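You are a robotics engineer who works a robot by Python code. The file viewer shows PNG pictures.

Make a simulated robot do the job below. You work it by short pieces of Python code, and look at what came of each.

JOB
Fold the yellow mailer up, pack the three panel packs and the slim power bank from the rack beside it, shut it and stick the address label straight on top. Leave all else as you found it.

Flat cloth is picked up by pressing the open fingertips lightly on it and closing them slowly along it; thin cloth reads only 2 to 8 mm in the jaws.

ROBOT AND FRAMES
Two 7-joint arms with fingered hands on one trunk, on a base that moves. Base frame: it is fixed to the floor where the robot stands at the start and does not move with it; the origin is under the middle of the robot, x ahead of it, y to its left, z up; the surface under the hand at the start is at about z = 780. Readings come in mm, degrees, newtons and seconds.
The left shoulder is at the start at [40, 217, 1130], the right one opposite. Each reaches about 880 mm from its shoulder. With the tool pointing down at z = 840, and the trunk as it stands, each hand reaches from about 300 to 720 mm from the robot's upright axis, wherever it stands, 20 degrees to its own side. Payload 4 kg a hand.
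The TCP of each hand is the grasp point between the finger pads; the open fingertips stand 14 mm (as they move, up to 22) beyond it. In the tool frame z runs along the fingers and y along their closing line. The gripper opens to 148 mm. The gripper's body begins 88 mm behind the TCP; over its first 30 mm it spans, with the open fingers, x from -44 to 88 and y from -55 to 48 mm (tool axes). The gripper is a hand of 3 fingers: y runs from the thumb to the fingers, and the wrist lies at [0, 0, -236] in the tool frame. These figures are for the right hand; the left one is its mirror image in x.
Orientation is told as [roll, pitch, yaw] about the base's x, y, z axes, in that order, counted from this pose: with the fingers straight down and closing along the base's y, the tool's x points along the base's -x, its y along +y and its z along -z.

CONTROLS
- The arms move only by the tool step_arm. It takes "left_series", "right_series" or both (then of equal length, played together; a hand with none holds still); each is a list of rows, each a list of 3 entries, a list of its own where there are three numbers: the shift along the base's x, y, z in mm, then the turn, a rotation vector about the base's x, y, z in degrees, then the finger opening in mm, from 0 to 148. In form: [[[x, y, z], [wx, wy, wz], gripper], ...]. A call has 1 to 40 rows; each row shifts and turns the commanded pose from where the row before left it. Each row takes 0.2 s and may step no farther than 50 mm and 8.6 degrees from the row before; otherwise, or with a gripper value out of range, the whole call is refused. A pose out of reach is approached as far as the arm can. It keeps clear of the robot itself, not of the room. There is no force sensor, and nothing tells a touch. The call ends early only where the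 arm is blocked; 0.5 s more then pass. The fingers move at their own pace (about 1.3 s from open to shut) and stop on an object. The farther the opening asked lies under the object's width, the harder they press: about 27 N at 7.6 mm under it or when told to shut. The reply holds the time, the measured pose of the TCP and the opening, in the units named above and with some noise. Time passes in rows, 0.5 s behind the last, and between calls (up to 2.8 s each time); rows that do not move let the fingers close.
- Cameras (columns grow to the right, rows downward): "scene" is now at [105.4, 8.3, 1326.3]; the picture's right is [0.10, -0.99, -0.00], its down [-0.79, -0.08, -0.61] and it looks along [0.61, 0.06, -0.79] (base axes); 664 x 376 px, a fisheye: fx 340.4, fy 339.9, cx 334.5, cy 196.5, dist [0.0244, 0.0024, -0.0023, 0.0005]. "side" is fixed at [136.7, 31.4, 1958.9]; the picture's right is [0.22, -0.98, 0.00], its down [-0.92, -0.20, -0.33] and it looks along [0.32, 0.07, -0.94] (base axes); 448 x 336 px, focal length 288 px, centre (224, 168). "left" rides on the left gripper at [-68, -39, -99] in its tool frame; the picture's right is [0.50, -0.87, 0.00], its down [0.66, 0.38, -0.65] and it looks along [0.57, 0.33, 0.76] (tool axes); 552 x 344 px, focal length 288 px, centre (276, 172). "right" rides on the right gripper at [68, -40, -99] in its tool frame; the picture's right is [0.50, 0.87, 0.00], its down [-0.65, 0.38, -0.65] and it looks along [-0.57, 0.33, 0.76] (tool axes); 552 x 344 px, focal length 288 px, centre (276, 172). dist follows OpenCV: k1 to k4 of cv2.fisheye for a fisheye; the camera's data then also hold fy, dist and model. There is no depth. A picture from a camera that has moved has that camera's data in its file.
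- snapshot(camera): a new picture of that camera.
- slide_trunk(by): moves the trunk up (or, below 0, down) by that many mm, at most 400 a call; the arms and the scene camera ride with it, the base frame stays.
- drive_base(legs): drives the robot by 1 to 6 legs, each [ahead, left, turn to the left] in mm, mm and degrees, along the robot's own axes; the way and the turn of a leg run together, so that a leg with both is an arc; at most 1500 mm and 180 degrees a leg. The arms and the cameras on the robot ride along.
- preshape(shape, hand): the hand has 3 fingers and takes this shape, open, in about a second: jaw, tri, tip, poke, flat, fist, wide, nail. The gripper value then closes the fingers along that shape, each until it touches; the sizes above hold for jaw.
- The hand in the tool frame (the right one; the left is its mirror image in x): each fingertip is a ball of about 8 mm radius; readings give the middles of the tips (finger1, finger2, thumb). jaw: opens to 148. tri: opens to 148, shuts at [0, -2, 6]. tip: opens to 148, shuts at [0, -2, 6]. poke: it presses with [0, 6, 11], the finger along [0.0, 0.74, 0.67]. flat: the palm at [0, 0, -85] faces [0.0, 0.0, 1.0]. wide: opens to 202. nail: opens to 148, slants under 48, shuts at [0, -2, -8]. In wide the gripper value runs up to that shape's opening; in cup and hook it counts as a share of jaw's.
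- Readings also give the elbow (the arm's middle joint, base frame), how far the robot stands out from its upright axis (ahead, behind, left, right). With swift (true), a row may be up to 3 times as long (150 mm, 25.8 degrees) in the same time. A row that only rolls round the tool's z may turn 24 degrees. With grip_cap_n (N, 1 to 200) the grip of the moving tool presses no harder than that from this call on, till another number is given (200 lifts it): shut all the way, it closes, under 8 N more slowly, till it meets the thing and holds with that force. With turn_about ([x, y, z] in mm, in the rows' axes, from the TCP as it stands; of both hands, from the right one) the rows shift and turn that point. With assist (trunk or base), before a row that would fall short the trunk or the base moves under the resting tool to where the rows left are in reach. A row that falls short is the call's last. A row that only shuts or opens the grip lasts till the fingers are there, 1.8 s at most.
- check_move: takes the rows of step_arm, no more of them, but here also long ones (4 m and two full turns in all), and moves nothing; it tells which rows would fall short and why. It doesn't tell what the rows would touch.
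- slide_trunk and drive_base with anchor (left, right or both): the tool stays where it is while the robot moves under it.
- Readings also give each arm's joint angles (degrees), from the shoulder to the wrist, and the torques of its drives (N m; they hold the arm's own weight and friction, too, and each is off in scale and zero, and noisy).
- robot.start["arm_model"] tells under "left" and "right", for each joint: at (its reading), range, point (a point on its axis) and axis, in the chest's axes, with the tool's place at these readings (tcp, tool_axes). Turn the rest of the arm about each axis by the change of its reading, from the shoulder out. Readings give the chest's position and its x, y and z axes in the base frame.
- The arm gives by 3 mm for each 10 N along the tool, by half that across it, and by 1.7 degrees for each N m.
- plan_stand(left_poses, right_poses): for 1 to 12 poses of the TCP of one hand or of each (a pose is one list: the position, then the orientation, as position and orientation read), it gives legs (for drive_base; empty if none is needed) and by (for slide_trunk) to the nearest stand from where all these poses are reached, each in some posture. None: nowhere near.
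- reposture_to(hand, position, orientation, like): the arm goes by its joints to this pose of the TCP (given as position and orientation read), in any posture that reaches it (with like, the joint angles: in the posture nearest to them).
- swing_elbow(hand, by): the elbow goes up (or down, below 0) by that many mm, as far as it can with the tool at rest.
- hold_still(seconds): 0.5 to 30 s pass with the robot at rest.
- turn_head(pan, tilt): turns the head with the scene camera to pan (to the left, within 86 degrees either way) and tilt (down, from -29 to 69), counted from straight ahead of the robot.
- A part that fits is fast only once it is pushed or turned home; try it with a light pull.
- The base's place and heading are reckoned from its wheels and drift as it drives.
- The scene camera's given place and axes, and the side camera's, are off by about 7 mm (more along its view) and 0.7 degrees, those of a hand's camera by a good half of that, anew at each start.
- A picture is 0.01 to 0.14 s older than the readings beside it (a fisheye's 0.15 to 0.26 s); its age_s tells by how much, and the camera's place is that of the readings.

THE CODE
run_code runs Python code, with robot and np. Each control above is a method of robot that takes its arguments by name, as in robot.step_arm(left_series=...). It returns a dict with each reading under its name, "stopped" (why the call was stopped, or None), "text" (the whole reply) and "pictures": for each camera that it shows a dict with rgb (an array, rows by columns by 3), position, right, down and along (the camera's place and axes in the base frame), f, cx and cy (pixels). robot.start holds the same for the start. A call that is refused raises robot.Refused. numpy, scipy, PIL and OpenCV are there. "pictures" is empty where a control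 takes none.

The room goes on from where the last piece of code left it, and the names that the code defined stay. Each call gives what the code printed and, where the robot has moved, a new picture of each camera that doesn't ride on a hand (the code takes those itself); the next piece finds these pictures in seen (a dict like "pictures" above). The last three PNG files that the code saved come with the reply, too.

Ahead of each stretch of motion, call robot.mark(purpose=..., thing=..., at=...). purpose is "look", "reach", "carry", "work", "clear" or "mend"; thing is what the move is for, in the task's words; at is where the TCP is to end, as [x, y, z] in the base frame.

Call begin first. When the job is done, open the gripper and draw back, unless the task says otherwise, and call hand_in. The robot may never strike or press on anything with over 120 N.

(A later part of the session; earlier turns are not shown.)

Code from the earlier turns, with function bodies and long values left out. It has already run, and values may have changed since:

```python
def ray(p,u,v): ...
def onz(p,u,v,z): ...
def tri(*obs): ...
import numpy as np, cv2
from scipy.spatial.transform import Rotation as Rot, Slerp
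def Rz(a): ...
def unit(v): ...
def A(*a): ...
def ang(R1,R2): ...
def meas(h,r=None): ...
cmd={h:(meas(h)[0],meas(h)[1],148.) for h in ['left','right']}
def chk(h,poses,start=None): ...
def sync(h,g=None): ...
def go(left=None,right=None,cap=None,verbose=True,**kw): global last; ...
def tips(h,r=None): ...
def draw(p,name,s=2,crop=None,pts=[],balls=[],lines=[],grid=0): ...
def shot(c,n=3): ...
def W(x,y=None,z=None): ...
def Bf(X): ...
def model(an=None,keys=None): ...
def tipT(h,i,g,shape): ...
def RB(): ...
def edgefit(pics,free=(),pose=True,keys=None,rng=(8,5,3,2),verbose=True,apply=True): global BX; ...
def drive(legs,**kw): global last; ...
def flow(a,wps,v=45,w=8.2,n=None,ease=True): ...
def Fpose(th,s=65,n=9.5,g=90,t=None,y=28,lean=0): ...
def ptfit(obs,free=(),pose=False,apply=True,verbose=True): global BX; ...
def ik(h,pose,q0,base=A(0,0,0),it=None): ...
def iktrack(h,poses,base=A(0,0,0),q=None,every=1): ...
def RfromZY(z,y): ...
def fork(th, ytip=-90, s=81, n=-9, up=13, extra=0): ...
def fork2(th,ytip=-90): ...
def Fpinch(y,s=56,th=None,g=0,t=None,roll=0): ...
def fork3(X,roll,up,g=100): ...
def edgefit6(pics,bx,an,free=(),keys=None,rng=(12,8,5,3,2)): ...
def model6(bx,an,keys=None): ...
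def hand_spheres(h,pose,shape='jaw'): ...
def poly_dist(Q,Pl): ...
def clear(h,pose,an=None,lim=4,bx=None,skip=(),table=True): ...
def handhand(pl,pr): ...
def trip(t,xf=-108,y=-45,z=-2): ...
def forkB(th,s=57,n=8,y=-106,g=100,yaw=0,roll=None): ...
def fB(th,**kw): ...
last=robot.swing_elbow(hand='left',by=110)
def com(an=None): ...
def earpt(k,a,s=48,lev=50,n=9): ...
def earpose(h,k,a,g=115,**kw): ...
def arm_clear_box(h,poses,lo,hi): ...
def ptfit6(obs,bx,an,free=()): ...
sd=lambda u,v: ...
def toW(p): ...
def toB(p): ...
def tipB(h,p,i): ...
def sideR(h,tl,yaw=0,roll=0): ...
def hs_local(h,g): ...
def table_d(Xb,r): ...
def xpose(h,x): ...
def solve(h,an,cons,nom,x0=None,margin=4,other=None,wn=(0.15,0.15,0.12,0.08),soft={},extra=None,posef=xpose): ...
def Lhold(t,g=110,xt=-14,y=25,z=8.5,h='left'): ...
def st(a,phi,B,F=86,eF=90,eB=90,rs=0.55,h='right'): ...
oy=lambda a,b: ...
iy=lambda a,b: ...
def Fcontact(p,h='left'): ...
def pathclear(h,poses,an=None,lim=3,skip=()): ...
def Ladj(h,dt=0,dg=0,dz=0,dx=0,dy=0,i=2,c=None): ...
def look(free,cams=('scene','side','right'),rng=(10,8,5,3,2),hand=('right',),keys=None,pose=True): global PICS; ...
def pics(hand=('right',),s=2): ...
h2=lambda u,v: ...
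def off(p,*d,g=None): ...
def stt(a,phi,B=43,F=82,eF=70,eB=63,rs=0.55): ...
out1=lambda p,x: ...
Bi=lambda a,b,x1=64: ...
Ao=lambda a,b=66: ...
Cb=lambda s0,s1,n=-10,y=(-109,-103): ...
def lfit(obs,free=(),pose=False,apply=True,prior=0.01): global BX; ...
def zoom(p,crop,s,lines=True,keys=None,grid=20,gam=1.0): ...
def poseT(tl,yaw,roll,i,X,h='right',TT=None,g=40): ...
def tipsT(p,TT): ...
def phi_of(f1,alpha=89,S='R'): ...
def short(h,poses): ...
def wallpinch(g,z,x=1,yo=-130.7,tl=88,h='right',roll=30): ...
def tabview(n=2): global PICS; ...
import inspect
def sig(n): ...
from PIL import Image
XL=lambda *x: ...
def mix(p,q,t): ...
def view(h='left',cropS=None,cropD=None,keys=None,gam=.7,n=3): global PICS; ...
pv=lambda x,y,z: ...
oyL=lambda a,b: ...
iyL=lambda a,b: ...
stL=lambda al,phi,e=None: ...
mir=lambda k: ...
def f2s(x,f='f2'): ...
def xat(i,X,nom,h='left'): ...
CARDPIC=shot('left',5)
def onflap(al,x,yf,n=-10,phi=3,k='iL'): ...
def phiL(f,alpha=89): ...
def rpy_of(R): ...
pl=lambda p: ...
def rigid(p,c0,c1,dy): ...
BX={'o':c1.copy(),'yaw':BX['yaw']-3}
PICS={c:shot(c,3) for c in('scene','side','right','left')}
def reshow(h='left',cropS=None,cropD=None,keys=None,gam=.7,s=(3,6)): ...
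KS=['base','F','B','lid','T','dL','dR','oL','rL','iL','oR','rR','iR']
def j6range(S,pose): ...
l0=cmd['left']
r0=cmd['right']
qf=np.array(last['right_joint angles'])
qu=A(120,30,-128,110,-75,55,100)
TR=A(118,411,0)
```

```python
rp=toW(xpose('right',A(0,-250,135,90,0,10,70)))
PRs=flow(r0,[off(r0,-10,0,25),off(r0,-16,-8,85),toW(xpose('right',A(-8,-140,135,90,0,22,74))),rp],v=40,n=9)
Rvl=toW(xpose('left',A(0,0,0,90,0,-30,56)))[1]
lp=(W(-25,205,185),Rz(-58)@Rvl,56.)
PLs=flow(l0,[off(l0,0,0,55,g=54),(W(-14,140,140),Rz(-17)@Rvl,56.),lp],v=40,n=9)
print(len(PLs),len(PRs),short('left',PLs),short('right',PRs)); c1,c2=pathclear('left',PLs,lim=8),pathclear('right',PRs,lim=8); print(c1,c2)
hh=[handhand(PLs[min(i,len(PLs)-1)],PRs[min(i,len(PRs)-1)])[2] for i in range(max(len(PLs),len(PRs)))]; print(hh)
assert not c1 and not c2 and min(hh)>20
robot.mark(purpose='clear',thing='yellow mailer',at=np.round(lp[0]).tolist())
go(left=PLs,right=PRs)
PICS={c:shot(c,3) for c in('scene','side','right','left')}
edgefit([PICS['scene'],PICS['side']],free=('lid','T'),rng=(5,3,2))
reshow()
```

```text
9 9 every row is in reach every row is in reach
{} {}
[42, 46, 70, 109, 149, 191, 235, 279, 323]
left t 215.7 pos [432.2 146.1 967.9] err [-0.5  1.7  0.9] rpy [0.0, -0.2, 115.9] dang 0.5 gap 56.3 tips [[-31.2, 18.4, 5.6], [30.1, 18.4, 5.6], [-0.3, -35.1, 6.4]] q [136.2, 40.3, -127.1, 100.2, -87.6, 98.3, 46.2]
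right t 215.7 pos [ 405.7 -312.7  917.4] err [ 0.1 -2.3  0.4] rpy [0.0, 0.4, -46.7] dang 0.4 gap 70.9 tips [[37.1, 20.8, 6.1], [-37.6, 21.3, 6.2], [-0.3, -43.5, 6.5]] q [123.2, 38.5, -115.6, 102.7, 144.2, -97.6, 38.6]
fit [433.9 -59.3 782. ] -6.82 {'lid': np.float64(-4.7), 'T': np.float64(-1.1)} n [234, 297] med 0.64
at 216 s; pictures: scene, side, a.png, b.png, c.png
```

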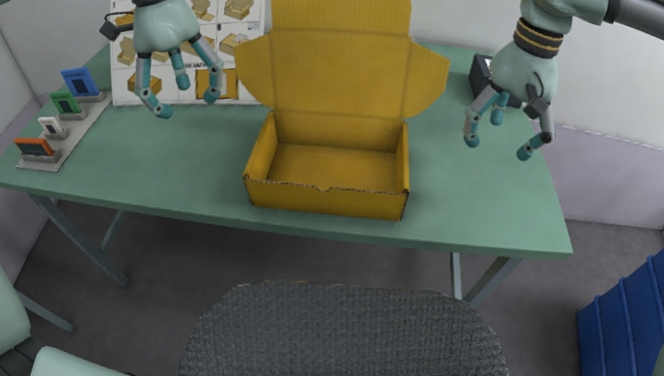

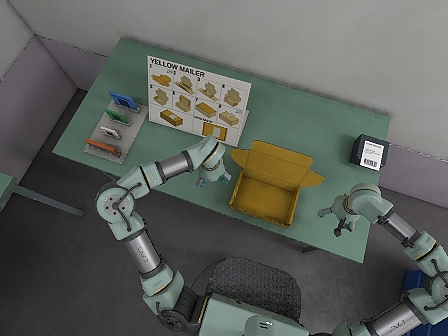

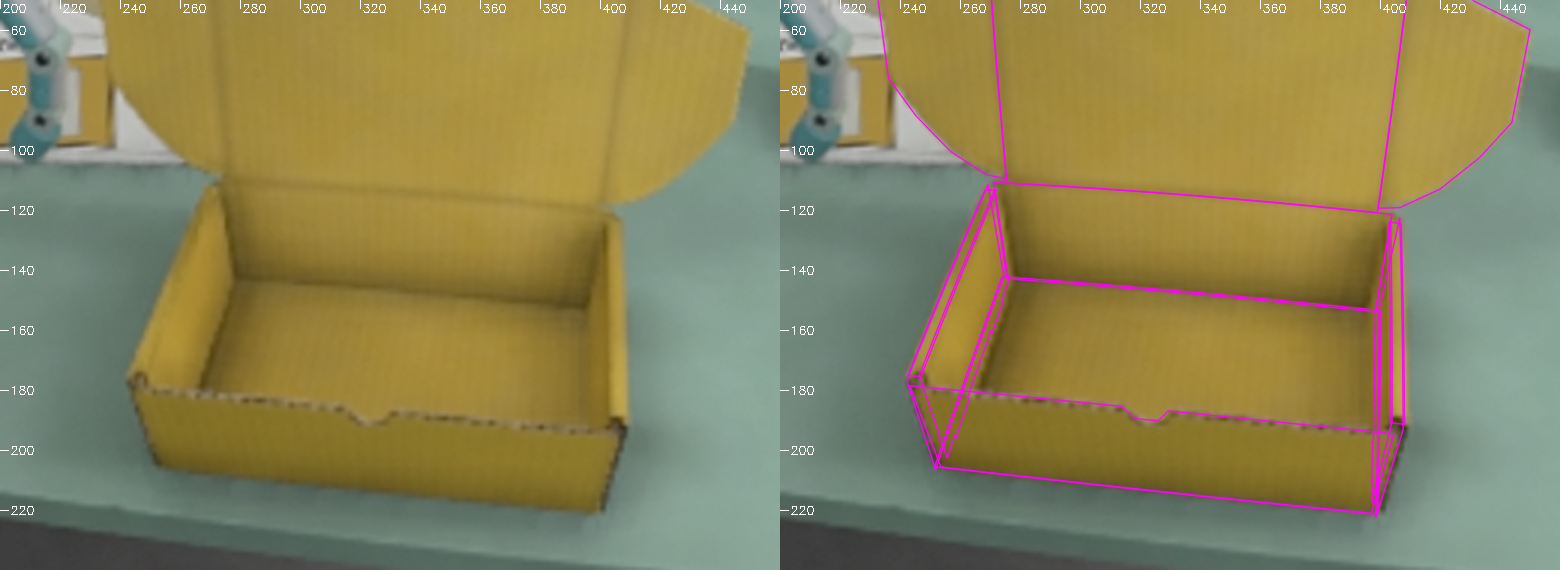

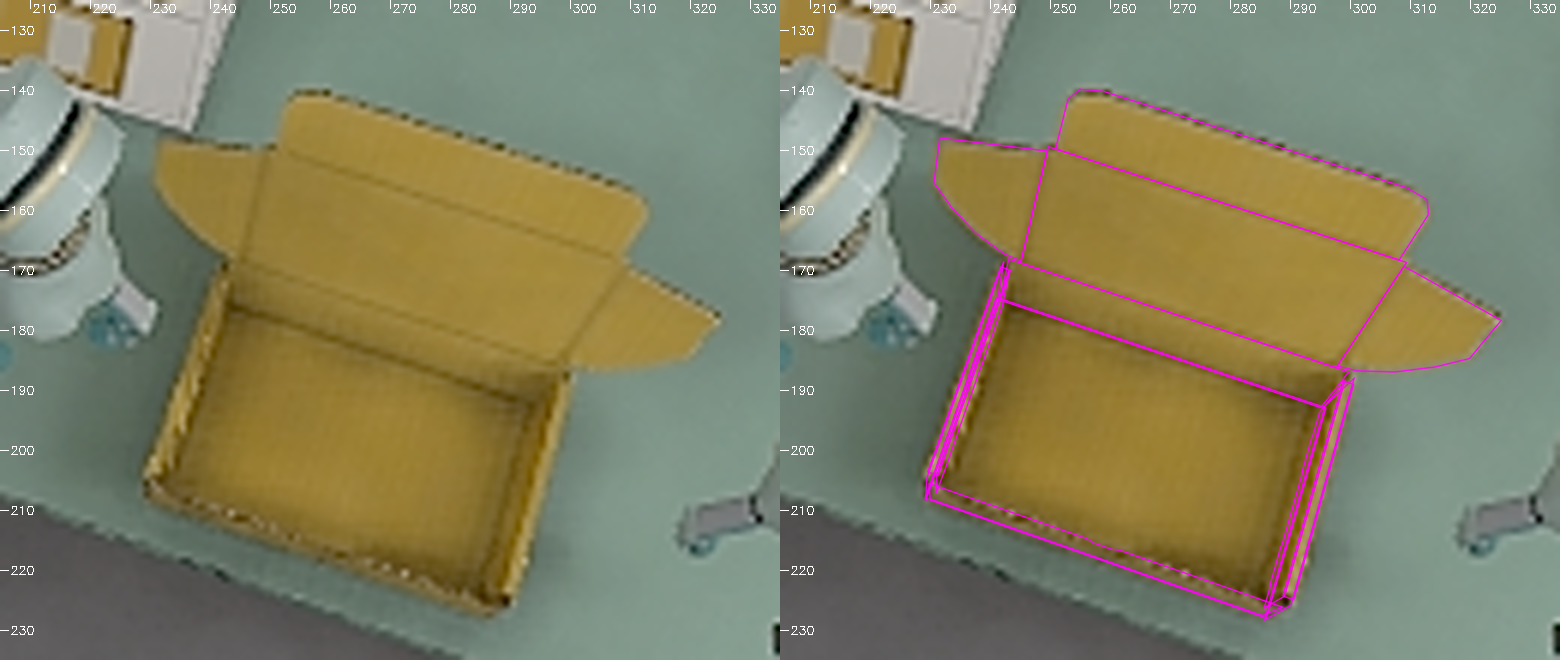

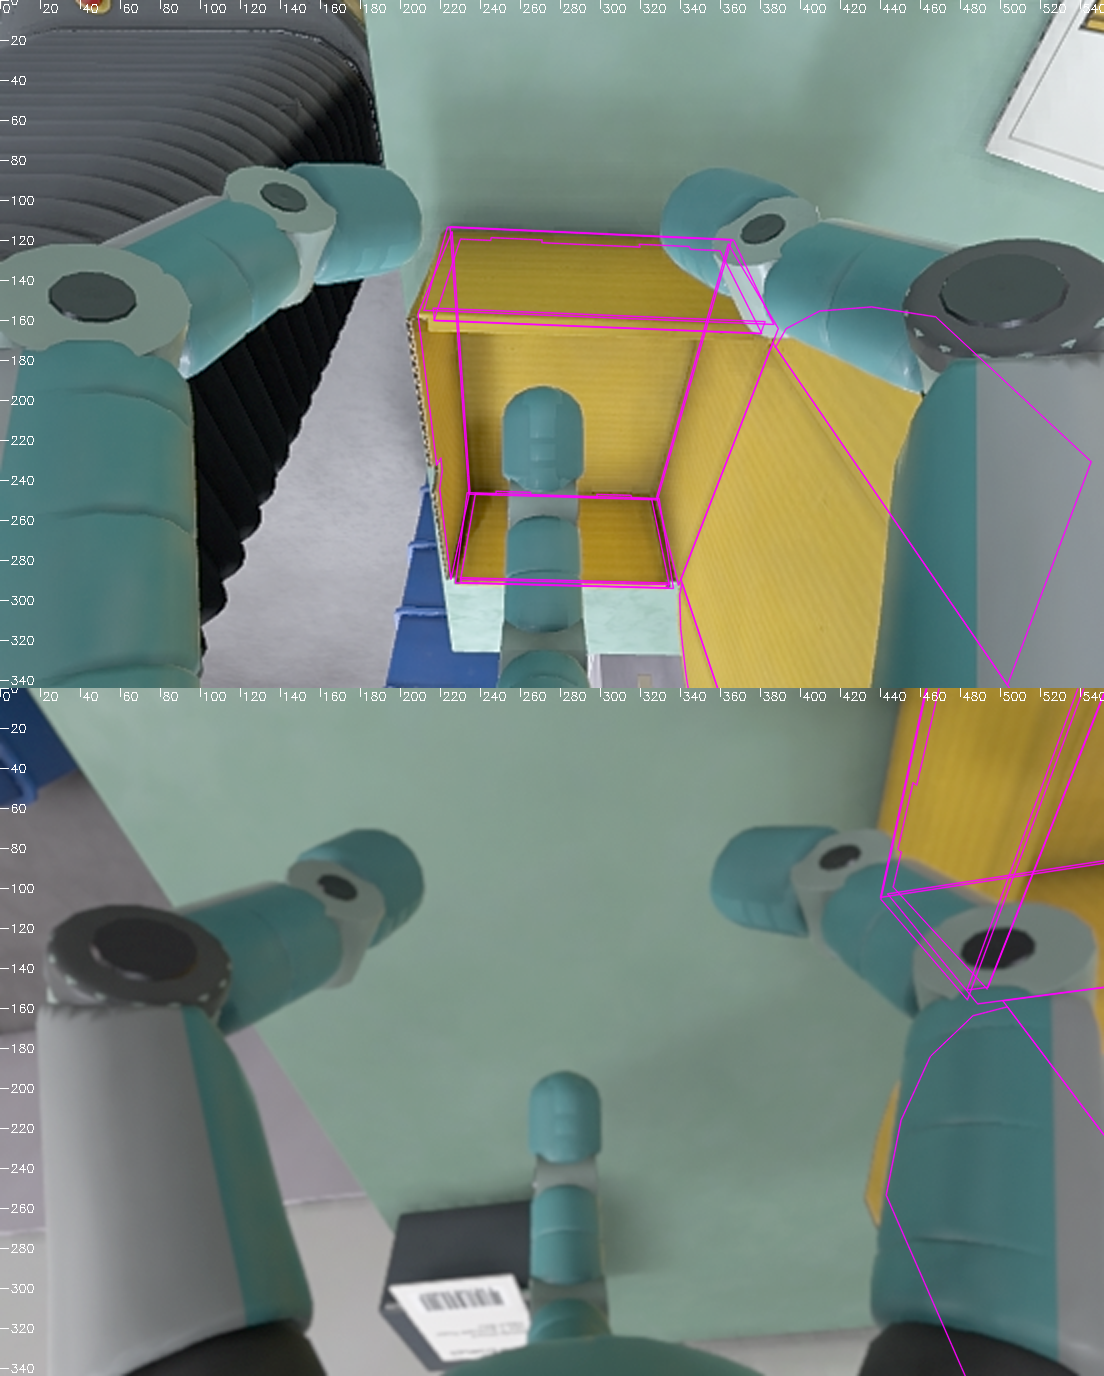

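```python
BX['o']=BX['o']+RB()@A(0,-1.5,0)
print([np.round(Bf(onz(PICS['scene'],*uv,782)),1) for uv in ((267,180),(278,143),(395,152),(396,189))])
D1=shot('side',5); S1=shot('scene',5); RL0=shot('right',5)
robot.mark(purpose='reach',thing='blue panel pack',at=np.round(cmd['left'][0]+TR).tolist())
drive([[87.6,418.5,0]],anchor='right')
print(last['text'])
```

```text
[array([-19.1, 111. ,   0. ]), array([ 75.7, 114.4,   0. ]), array([  79.7, -109.9,    0. ]), array([ -10.6, -113.1,    0. ])]
base [-56.1, -71.6, -4.2] -> [57.8, 344.3, -4.6] None
left t 224.8 pos [549.4 559.5 966.7] err [ 1.3  2.6 -0.3] rpy [0.0, -0.3, 116.0] dang 1.0 gap 56.3 tips [[-31.2, 18.4, 5.6], [30.1, 18.4, 5.6], [-0.3, -35.1, 6.4]] q [136.2, 40.3, -127.1, 100.1, -87.6, 98.4, 46.2]
right t 224.8 pos [ 404.4 -310.8  915.6] err [-1.2 -0.4 -1.4] rpy [-0.1, 0.2, -46.8] dang 0.3 gap 70.8 tips [[37.1, 20.8, 6.1], [-37.6, 21.3, 6.2], [-0.3, -43.5, 6.5]] q [130.7, 78.4, -117.1, 74.1, 142.1, -131.9, -4.8]
time_s: 224.8
left_position: [549.4, 559.5, 966.7]
left_orientation: [0.0, -0.3, 116.0]
left_finger_gap: 56.3
left_shape: jaw
left_fingertips: [[-31.2, 18.4, 5.6], [30.1, 18.4, 5.6], [-0.3, -35.1, 6.4]]
left_joint angles: [136.2, 40.3, -127.1, 100.1, -87.6, 98.4, 46.2]
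left_joint torques: [14.04, -5.45, 5.63, -3.56, -0.12, -0.06, -0.05]
left_elbow: [348.7, 756.8, 1228.8]
right_position: [404.4, -310.8, 915.6]
right_orientation: [-0.1, 0.2, -46.8]
right_finger_gap: 70.8
right_shape: jaw
right_fingertips: [[37.1, 20.8, 6.1], [-37.6, 21.3, 6.2], [-0.3, -43.5, 6.5]]
right_joint angles: [130.7, 78.4, -117.1, 74.1, 142.1, -131.9, -4.8]
right_joint torques: [7.2, -12.33, 5.83, -0.5, -0.07, 0.09, -0.15]
right_elbow: [144.2, -231.6, 1082.3]
trunk travel left (down, up): [-198.0, 308.0]
robot x, y, heading: [57.8, 344.3, -4.6]
stands out: [540.0, 276.0, 513.0, 690.0]
chest position: [63.0, 342.0, 1027.7]
chest axes: [[0.9971, -0.0755, -0.0034], [0.0755, 0.9971, 0.0016], [0.0033, -0.0018, 1.0]]
head pan, tilt: [5.7, 51.9]
at 225 s; pictures: scene, side
```

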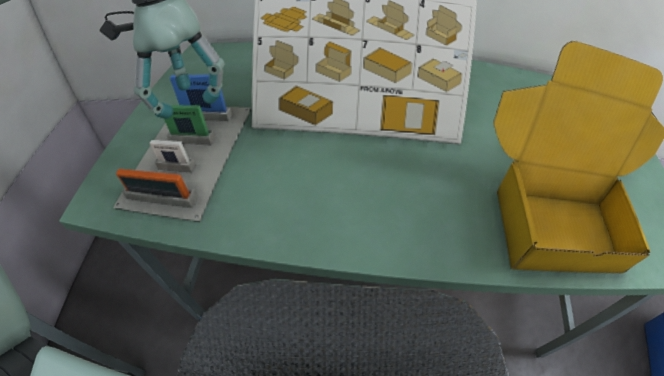

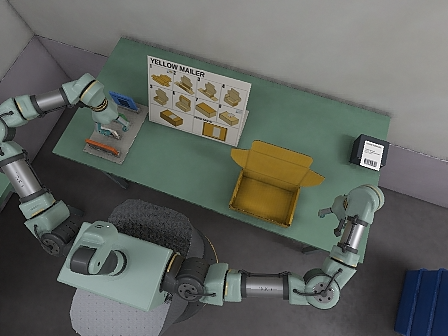

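```python
PICS={c:shot(c,5) for c in('scene','side','right','left')}
BXtrue=dict(BX); BXtrue['o']=BX['o'].copy()
edgefit([PICS['scene']],free=(),rng=(8,5,3,2))
Image.fromarray(np.hstack([zoom(PICS['scene'],(480,30,664,290),4,keys=KS,gam=.8),zoom(PICS['scene'],(100,60,260,233),6,False,gam=.8,grid=10)[:1040] if False else np.zeros((1040,1,3),np.uint8)])).save('a.png')
Image.fromarray(zoom(PICS['scene'],(105,60,255,230),7,False,gam=.8,grid=10)).save('b.png')
Image.fromarray(np.vstack([zoom(PICS['left'],None,2,False,gam=.8),zoom(PICS['scene'],(240,0,490,150),4,False,gam=1.2)[:, :1104] if False else zoom(PICS['right'],None,2,keys=KS,gam=.8)])).save('c.png')
```

```text
fit [431.1 -57.4 782. ] -6.59 {} n [303] med 0.55
at 225 s; pictures: a.png, b.png, c.png
```

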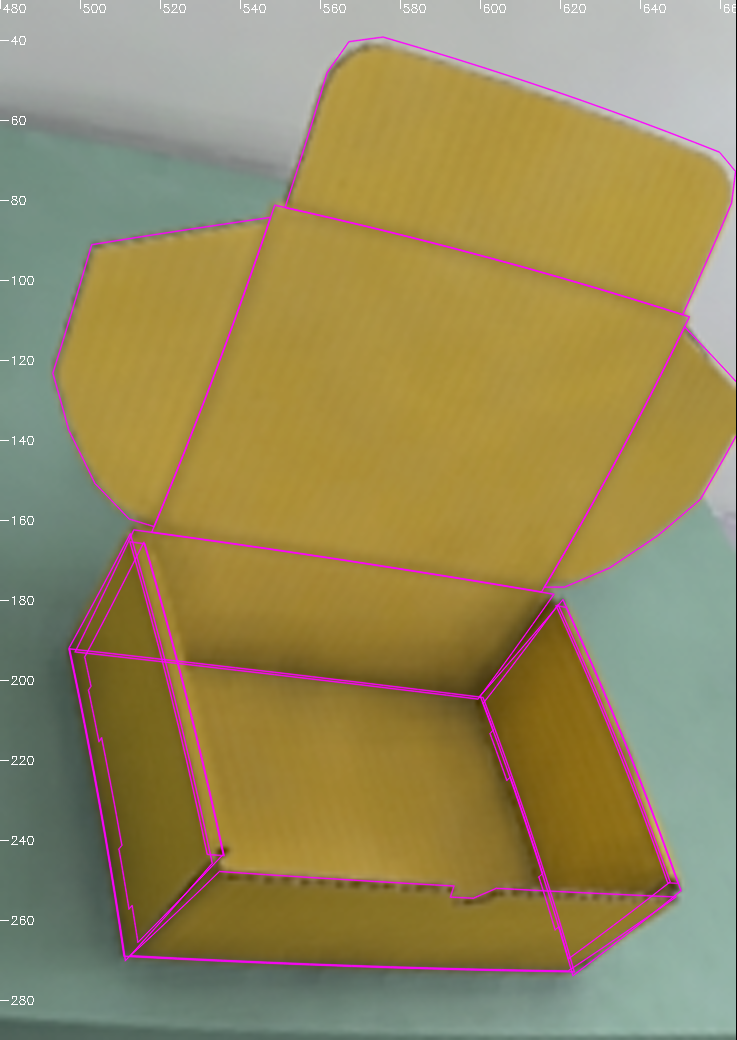

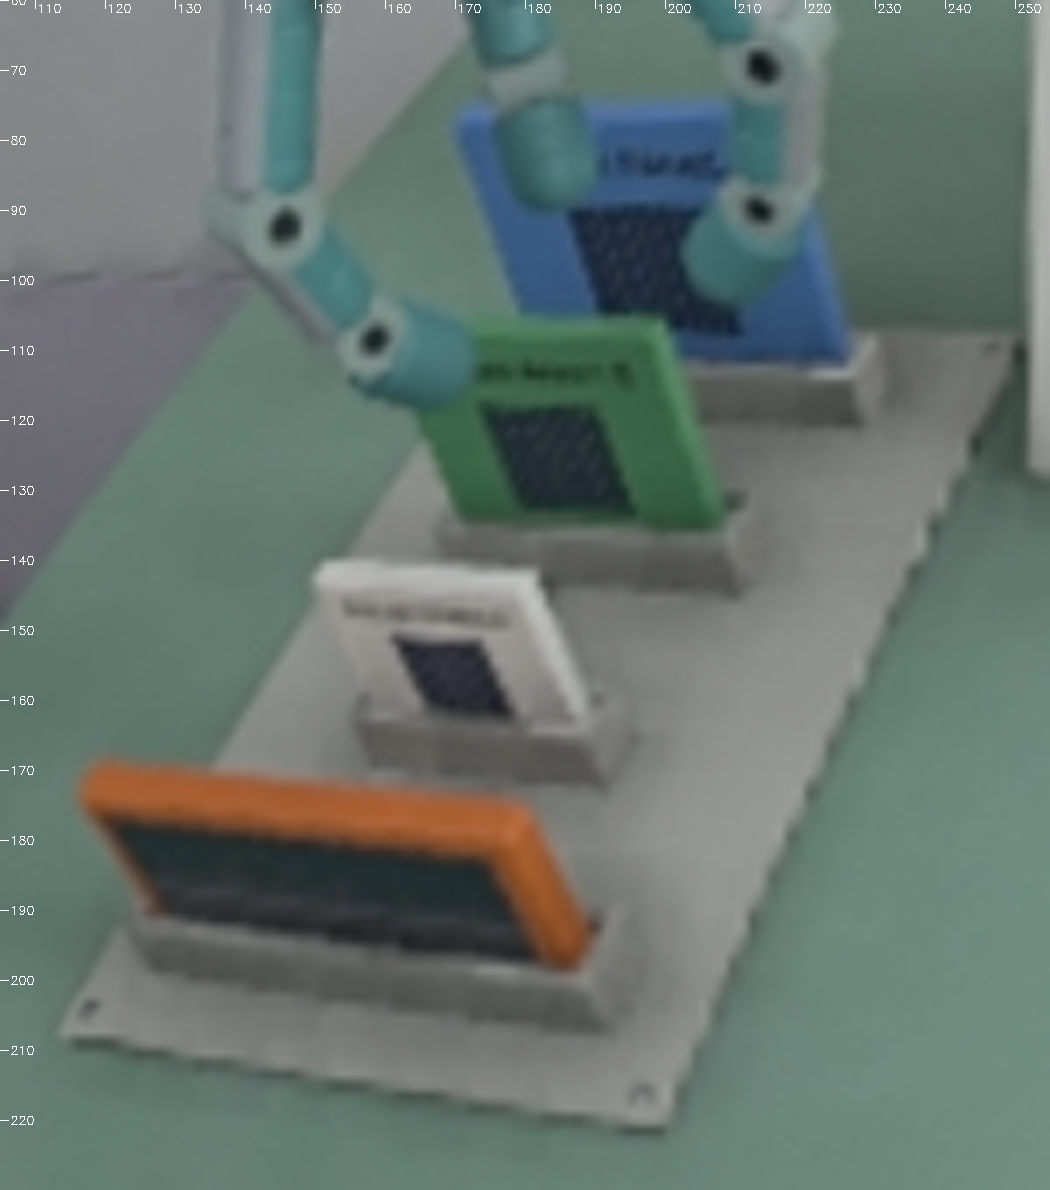

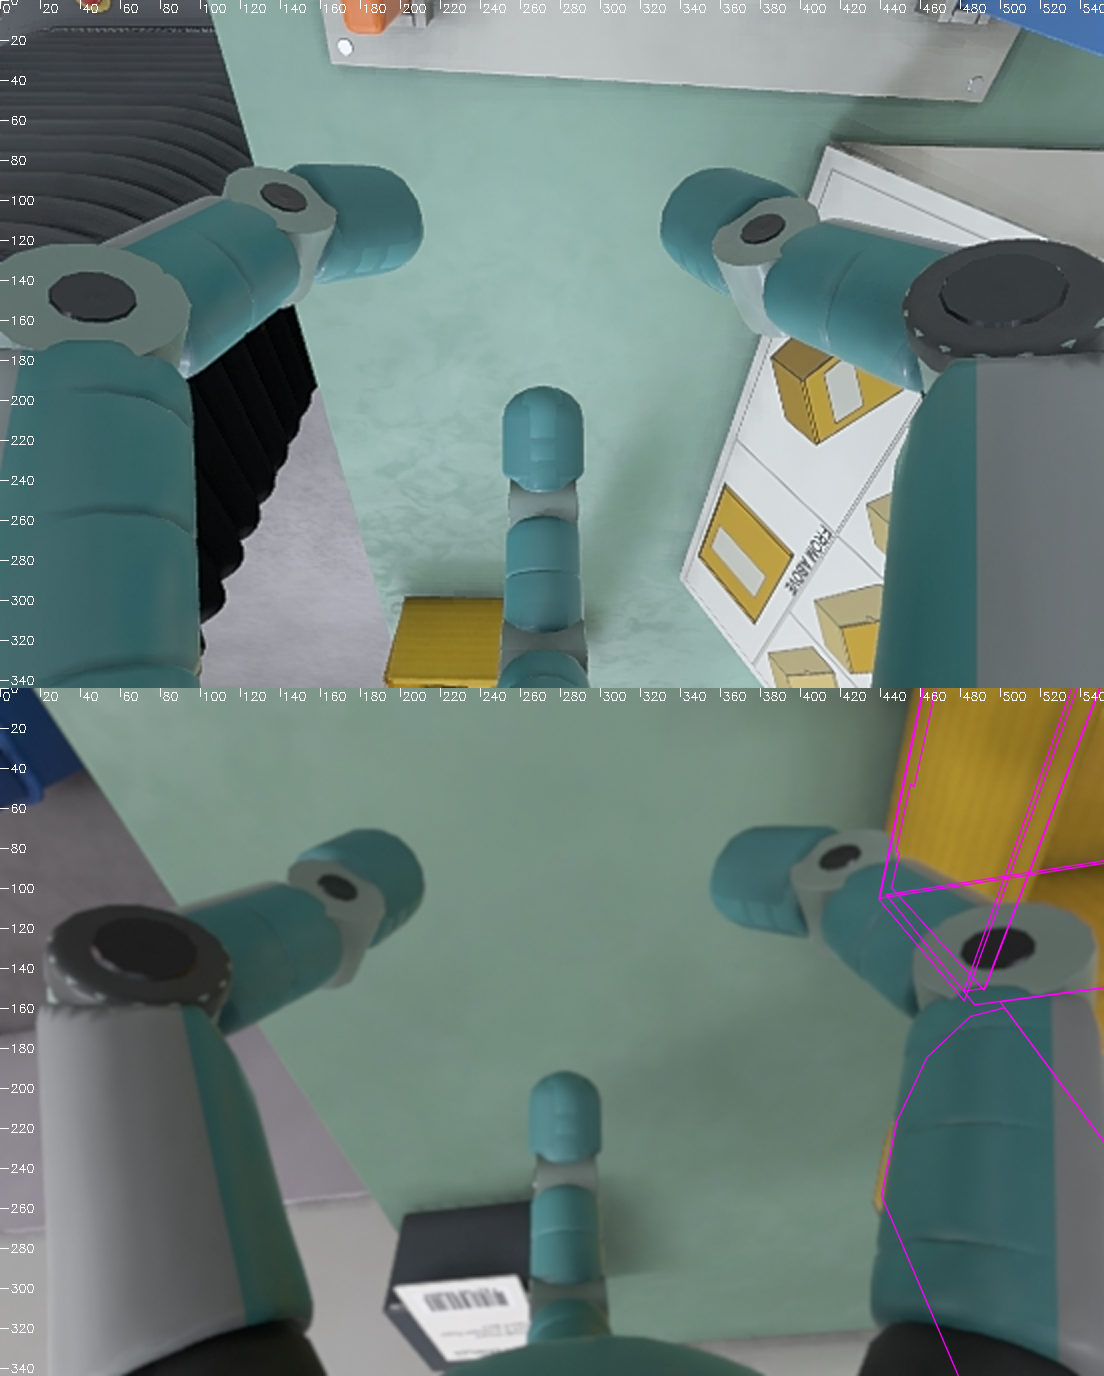

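```python
Image.fromarray(zoom(S1,(5,55,125,180),9,False,gam=.8,grid=10)).save('a.png')
Image.fromarray(zoom(PICS['scene'],(245,0,485,150),6,False,gam=1.3,grid=0)).save('b.png')
Image.fromarray(zoom(CARDPIC,(110,215,260,344),7,False,gam=1.3,grid=10)).save('c.png')
S2=PICS['scene']
```

```text
at 225 s; pictures: a.png, b.png, c.png
```

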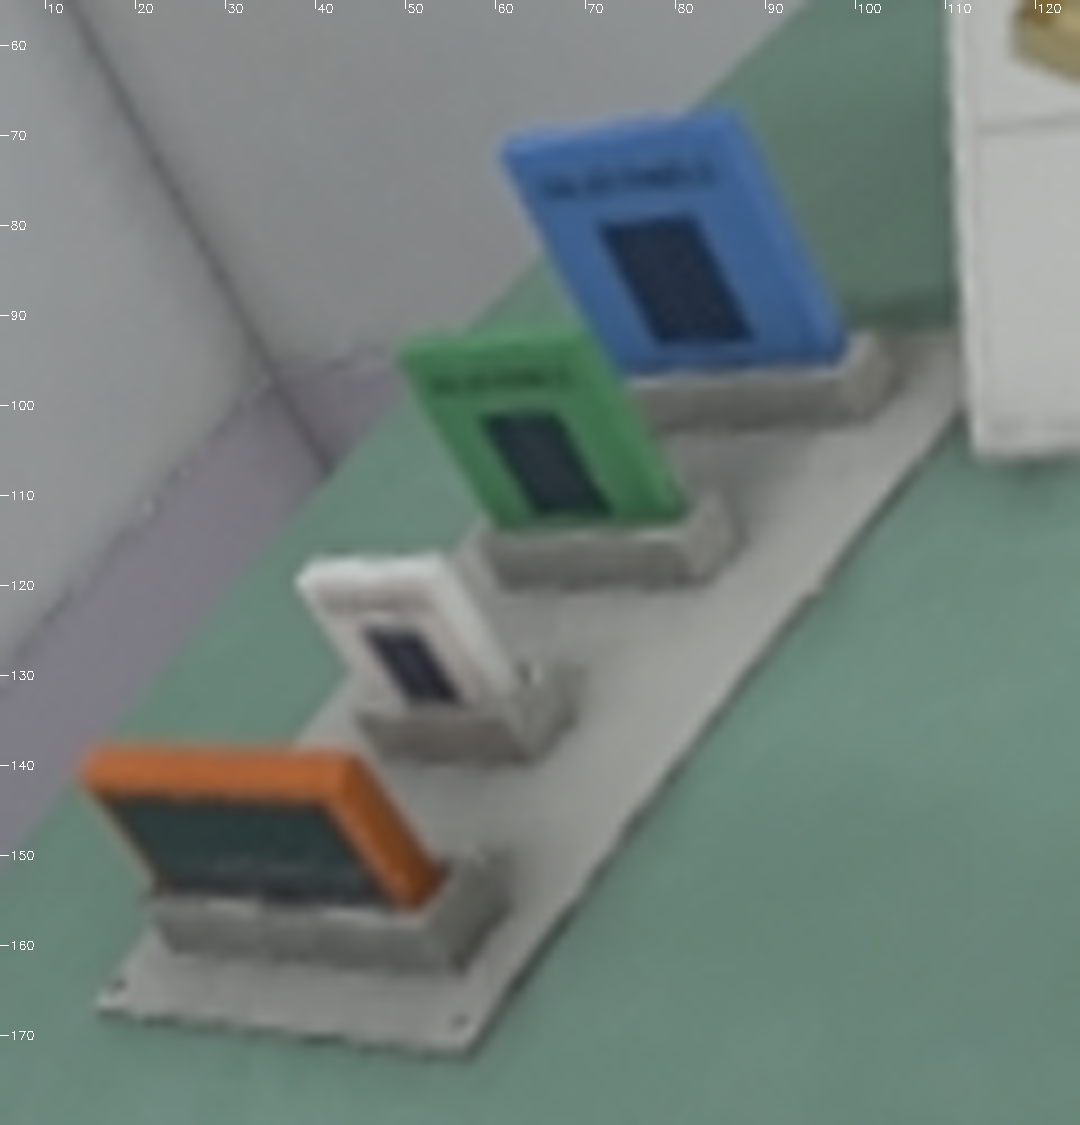

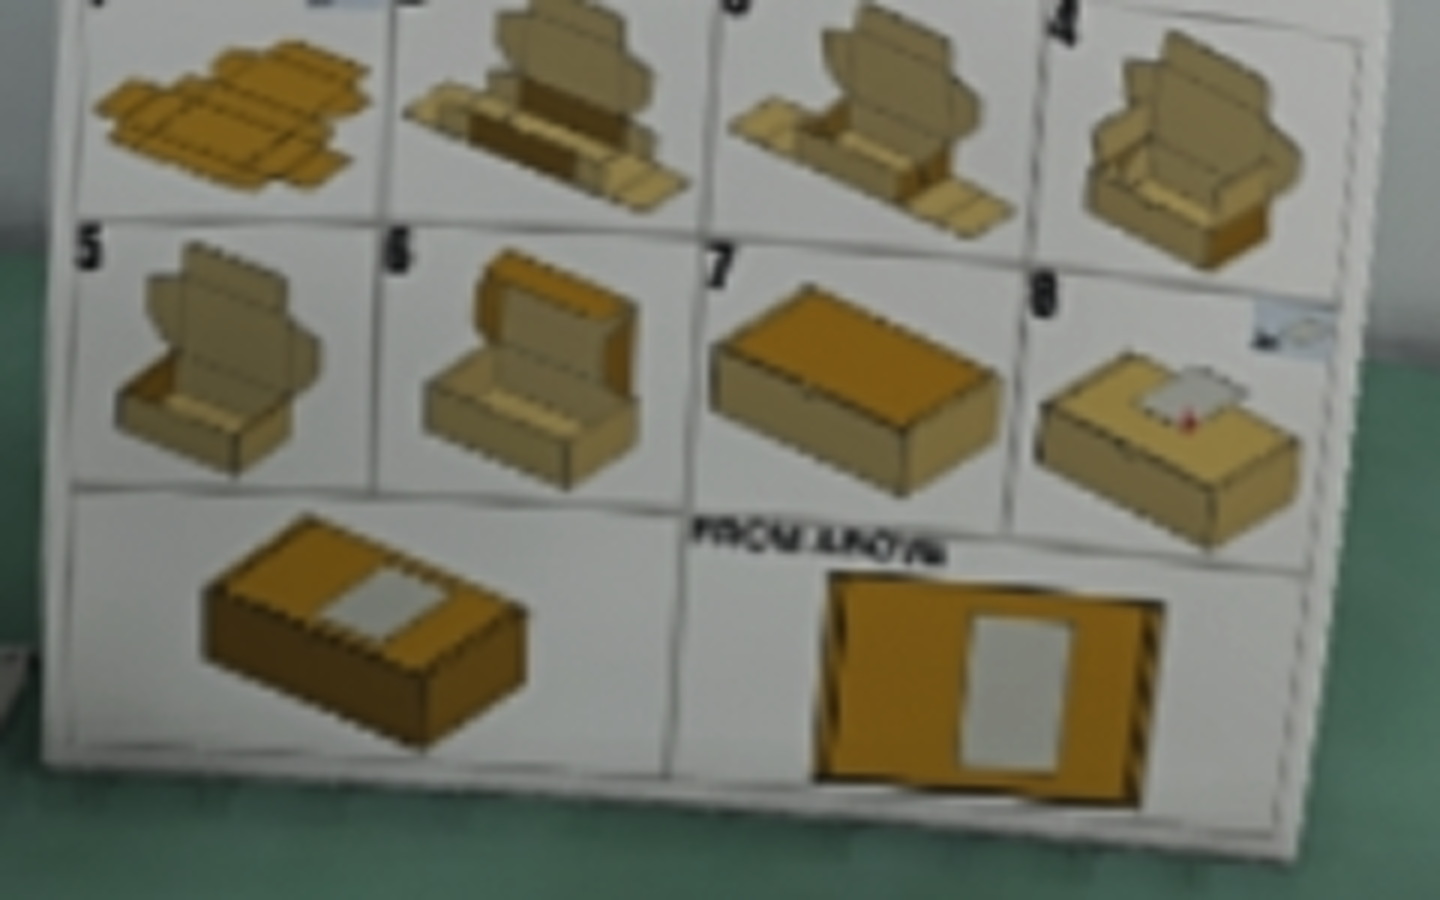

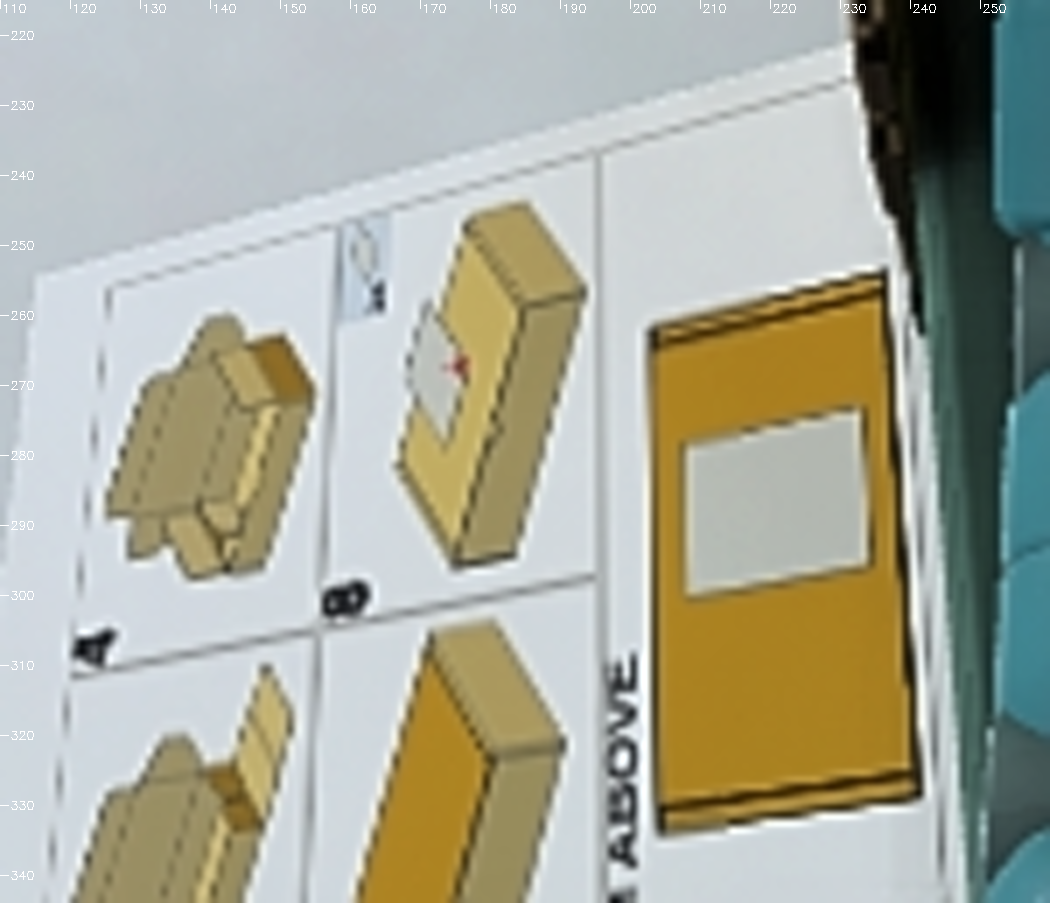

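```python
def shiftpic(p,b0,b1):
    R=Rz(b1['yaw']-b0['yaw']); q=dict(p); q['position']=R@(np.array(p['position'])-b0['o'])+b1['o']
    for k in('right','down','along'): q[k]=R@np.array(p[k])
    return q
S1s=shiftpic(S1,BXtrue,BX)
O={'bTFL':((60.7,72),(170,77)),'bpTL':((71.7,79.8),(186,89.5)),'bpBR':((88.7,92.6),(211,108)),
'gTBR':((70.3,91.2),(200,105)),'gpTL':((58.3,101),(173.5,118)),'gpTR':((66.8,100.7),(190,118)),'gpBR':((73,112.2),(195.7,133.3)),'gpBL':((64.7,112.5),(179.5,133)),
'wTFL':((38.2,119.3),(150,143)),'wTBR':((54.2,116.6),(181.7,141.2)),'wpTL':((45.3,124.8),(160.8,151)),'wpTR':((51.2,125),(173.3,151.5)),'wpBR':((56,133.3),(178.5,162.7)),
'oTFL':((13.8,141),(116.3,173)),'oTBR':((45,138.6),(180.6,174.4)),'oTFR':((41.3,142),(175.7,179.3)),'opTL':((17.6,143.7),(120.3,176.3)),'opTR':((39.6,144.3),(174.3,182.7)),'plateL':((15.5,167),(113.5,208)),'plateR':((57.3,171.5),(200,221))}
T3={}
for k,(a_,b_) in O.items():
    X,res=tri((S1s,*a_),(S2,*b_)); T3[k]=X; print(k,np.round(X,1),np.round(Rz(6.5)@X,1),np.round(np.abs(res).max(),1))
```

```text
bTFL [720.6 681.6 896. ] [638.8 758.8 896. ] 1.1
bpTL [717.3 652.8 865.4] [638.7 729.8 865.4] 0.6
bpBR [707.8 605.4 820.8] [634.7 681.7 820.8] 0.6
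gTBR [640.6 593.4 877. ] [569.3 662.1 877. ] 1.5
gpTL [642.  657.8 851.5] [563.4 726.3 851.5] 0.6
gpTR [637.5 620.6 851.6] [563.1 688.7 851.6] 1.0
gpBR [635.7 619.6 814.1] [561.5 687.6 814.1] 1.0
gpBL [641.7 658.3 812.2] [563.1 726.7 812.2] 0.8
wTFL [570.2 679.7 854. ] [489.6 739.9 854. ] 0.9
wTBR [568.4 612.5 856.1] [495.4 672.9 856.1] 1.0
wpTL [568.3 663.7 834.8] [489.5 723.8 834.8] 0.8
wpTR [563.9 635.5 835.7] [488.3 695.2 835.7] 1.2
wpBR [560.7 633.2 810. ] [485.4 692.6 810. ] 1.1
oTFL [498.8 722.4 852.9] [413.8 774.3 852.9] 1.4
oTBR [494.6 591.5 851.8] [424.4 643.7 851.8] 1.2
oTFR [484.4 597.1 851.7] [413.7 648.1 851.7] 1.3
opTL [504.3 724.4 838. ] [419.1 776.9 838. ] 1.3
opTR [476.9 597.1 852. ] [406.3 647.2 852. ] 1.4
plateL [472.9 755.9 786.4] [384.3 804.6 786.4] 0.9
plateR [451.9 567.8 785.4] [384.7 615.4 785.4] 0.8
at 225 s; pictures: none, as the robot has not moved
```

```python
RY=-6.5
def RK(x,y,z): return Rz(RY)@A(x,y,z)
Rg=Rz(RY+90)@sideR('left',90,0,90)
for i in range(3): print(np.round(Rz(-RY)@Rg@tipT('left',i,56,'jaw'),1))
ITEM={'blue':dict(x=643,y=708,top=893,w=105,t=10),'green':dict(x=568,y=708,top=874,w=94,t=10),'white':dict(x=494,y=708,top=852,w=66,t=10),'orange':dict(x=420,y=710,top=850,w=130,t=13)}
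it=ITEM['blue']; a=cmd['left']; sync('left',56); a=cmd['left']
pre=(RK(it['x']+7,it['y'],it['top']+40),Rg,56.)
P=flow(a,[(RK(570,680,975),Slerp([0,1],Rot.from_matrix(np.array([a[1],Rg])))(.55).as_matrix(),56.),pre],v=40,w=8.3)
print(len(P),ang(a[1],Rg),chk('left',P+[(pre[0]-A(0,0,50),Rg,56.)])[:300])
print([np.round(t[0]).astype(int).tolist() for t in iktrack('left',P)][::3])
```

```text
[18.2 31.6 -6.2]
[-36.5   0.   -6.2]
[ 18.2 -31.6  -6.2]
12 92.50037592678315 every row is in reach
left fingertips at the last pose, as now bent (base frame): [[748.0, 661.0, 878.0], [692.0, 637.0, 878.0], [740.0, 600.0, 878.0]]
[[135, 39, -128, 95, -88, 99, 34], [132, 37, -130, 83, -88, 102, 0], [128, 33, -131, 68, -88, 105, -34], [121, 28, -132, 51, -87, 107, -68]]
at 225 s; pictures: scene, side
```

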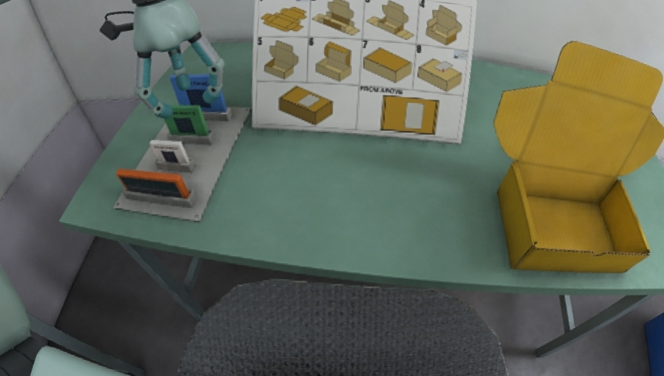

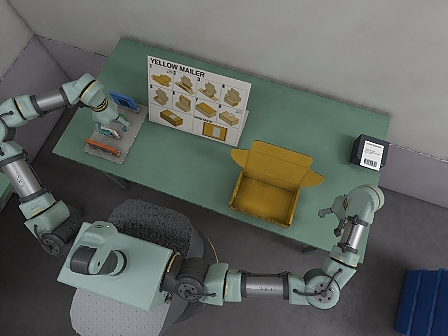

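```python
robot.mark(purpose='reach',thing='blue panel pack',at=np.round(pre[0]-A(0,0,48)).tolist())
go(left=P)
def cub(it,dz=0):
    x0,x1=it['x']-it['t']/2,it['x']+it['t']/2; y0,y1=it['y']-it['w']/2,it['y']+it['w']/2; zt=it['top']+dz; zb=783+dz
    top=[RK(x0,y0,zt),RK(x0,y1,zt),RK(x1,y1,zt),RK(x1,y0,zt),RK(x0,y0,zt)]
    return [np.array(top)]+[np.array([p,p-A(0,0,zt-zb)]) for p in top[:4]]
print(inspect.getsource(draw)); print(type(model()[0]),np.shape(model()[0]))
LB=shot('left',5); SB=shot('scene',3)
L=sum([cub(v) for v in ITEM.values()],[])
Image.fromarray(draw(LB,None,2,lines=L,grid=20)).save('a.png')
Image.fromarray(draw(SB,None,6,crop=(105,30,255,230),lines=L,grid=10)).save('b.png')
```

```text
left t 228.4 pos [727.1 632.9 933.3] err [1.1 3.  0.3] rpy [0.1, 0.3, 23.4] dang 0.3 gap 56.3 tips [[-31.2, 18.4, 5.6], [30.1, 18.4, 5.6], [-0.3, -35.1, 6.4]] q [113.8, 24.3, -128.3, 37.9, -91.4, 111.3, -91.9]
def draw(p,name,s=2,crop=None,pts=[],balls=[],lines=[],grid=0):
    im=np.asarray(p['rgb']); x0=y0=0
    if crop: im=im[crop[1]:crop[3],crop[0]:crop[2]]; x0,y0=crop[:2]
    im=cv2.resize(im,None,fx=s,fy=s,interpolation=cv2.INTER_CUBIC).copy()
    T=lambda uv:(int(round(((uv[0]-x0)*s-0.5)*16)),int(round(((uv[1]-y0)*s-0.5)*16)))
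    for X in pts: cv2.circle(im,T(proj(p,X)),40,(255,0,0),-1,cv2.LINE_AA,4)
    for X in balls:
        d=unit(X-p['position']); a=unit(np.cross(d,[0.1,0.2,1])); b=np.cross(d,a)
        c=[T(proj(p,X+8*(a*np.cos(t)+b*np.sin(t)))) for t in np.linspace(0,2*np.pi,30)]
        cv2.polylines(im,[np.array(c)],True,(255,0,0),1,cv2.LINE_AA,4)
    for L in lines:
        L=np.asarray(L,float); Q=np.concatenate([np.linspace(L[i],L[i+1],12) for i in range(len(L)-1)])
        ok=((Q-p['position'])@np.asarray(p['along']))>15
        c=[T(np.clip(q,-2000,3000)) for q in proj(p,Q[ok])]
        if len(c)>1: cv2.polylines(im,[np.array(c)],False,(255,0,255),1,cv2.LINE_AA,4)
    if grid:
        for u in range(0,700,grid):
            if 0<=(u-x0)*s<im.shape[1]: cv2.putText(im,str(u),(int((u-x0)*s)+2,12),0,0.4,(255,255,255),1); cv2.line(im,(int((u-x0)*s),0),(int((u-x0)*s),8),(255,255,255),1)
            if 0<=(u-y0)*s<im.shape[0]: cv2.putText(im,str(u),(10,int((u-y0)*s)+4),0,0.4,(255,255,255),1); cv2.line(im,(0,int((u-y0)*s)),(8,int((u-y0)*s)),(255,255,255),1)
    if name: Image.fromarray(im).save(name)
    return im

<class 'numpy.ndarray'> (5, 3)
at 228 s; pictures: scene, side, a.png, b.png
```

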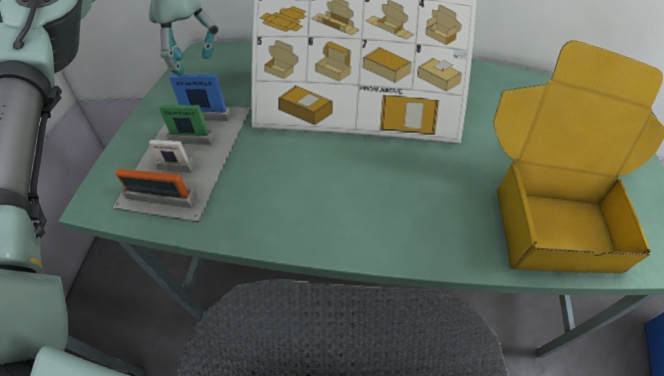

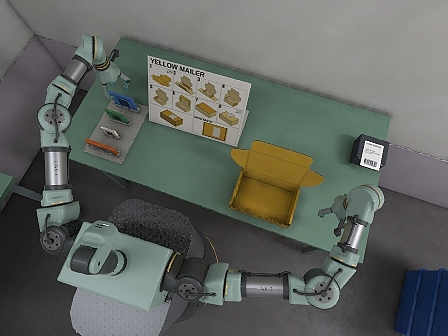

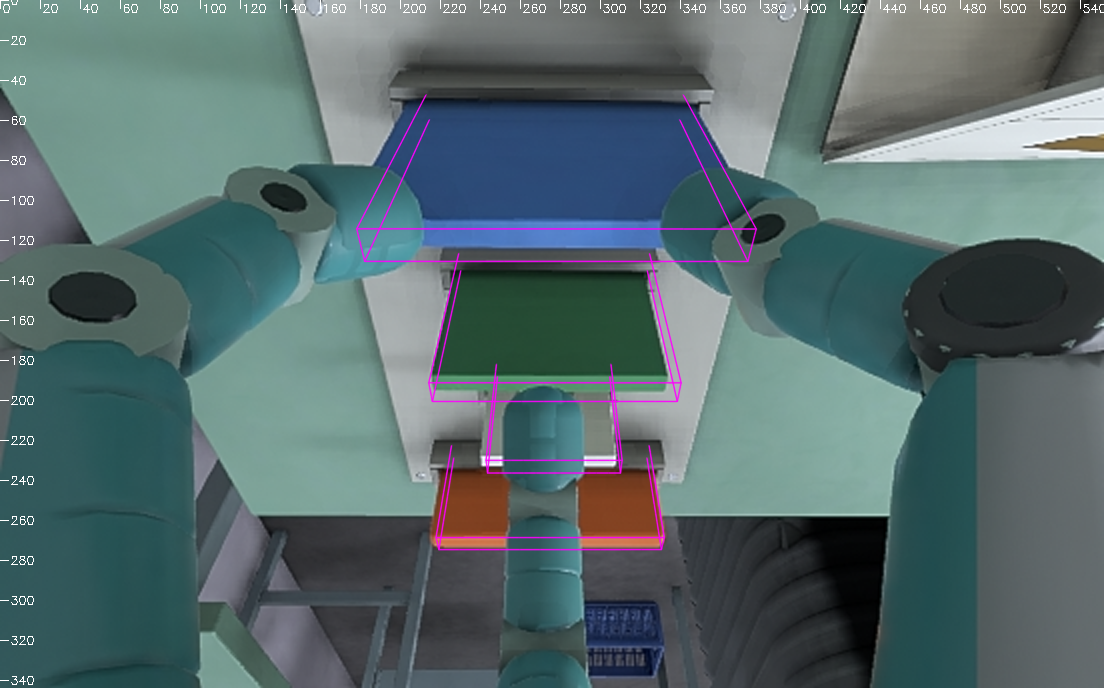

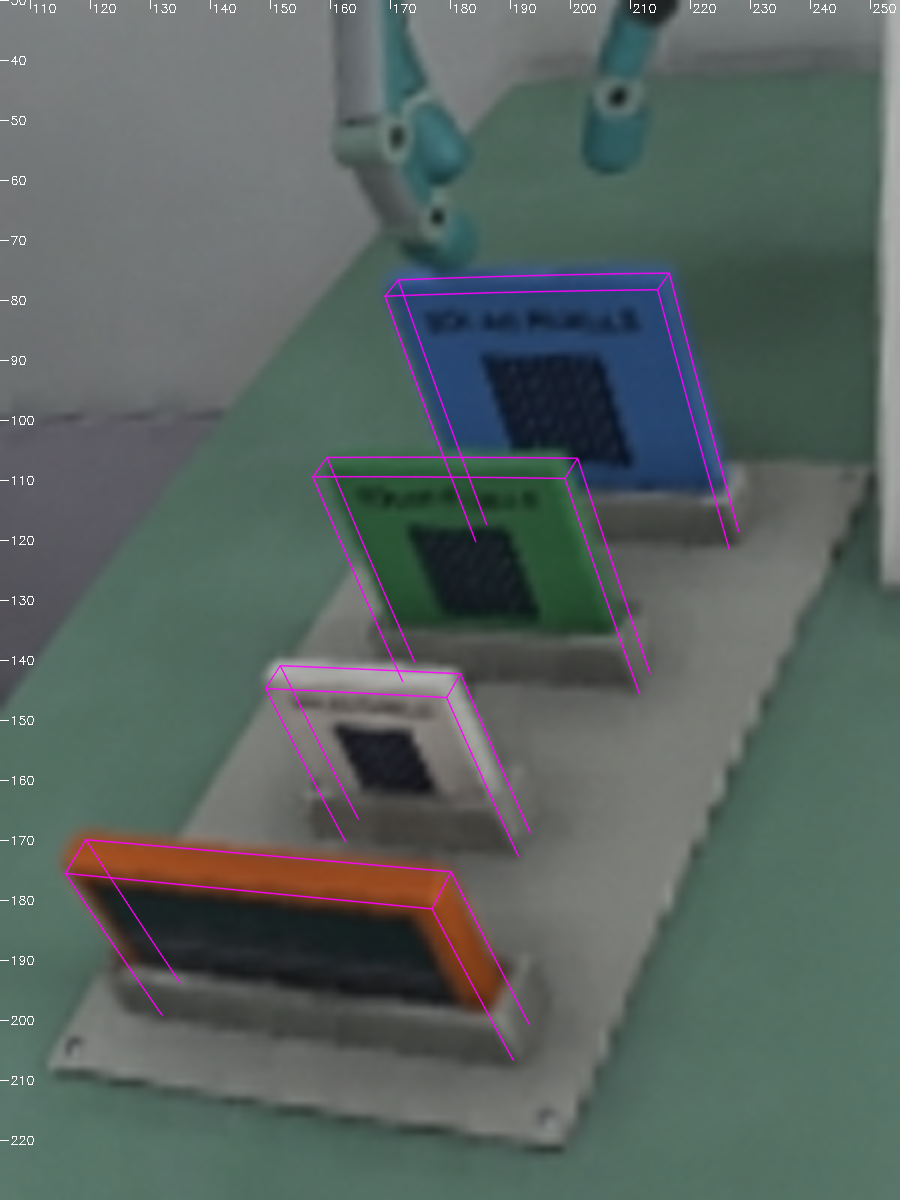

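```python
Rr=Rz(-RY)
def xz(p,u,v): d=Rr@ray(p,u,v); o=Rr@np.array(p['position']); return o,d
def line_x(obs):
    Am=[];b=[]
    for p,u,v in obs:
        o,d=xz(p,u,v); n=unit(A(d[2],-d[0])); Am.append(n); b.append(n@o[[0,2]])
    return np.linalg.lstsq(np.array(Am),np.array(b),rcond=None)[0]
for k,(vb,vf,us,vs,ul,ur) in {'blue':(109.5,123.5,195,74.5,None,None),'green':(187.5,195.5,180,104.8,216,333.5),'white':(228,233,166,140.3,241,308),'orange':(268,274,150,171.3,216,332)}.items():
    xb,z=line_x([(LB,276,vb),(SB,us,vs)]); xf=(Rr@onz(LB,276,vf,z))[0]
    ys=[(Rr@onz(LB,u,vb,z))[1] for u in (ul,ur)] if ul else None
    print(k,'back %.1f front %.1f top %.1f'%(xb,xf,z),ys)
print('blue sides',[Rr@(lambda o,d:o+d*(651-(Rr@o)[0])/(Rr@d)[0])(np.array(LB['position']),ray(LB,u,v)) for u,v in ((187,82),(364,84),(202,51),(350,51))])
print('slot top',line_x([(LB,276,50),(SB,205,112)]))
print(np.round(Rr@meas('left')[0],1),[np.round(Rr@t,1) for t in tips('left')])
```

```text
blue back 651.5 front 643.2 top 894.1 None
green back 577.1 front 568.8 top 874.2 [np.float64(753.226242472765), np.float64(666.8257751797876)]
white back 502.2 front 494.5 top 852.0 [np.float64(742.7320218162612), np.float64(678.2046838815355)]
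orange back 428.9 front 416.1 top 850.5 [np.float64(776.8828158656434), np.float64(645.5251121537628)]
blue sides [array([651.        , 763.40476446, 858.66187756]), array([651.        , 656.16082843, 861.43075704]), array([651.        , 765.42615395, 801.37142391]), array([651.        , 652.75348161, 801.1199805 ])]
slot top [650.62452217 797.72873422]
[650.8 711.1 933.3] [array([668.6, 742.6, 927.6]), array([615.5, 712.1, 927.9]), array([668.5, 680.9, 926.8])]
at 228 s; pictures: none, as the robot has not moved
```

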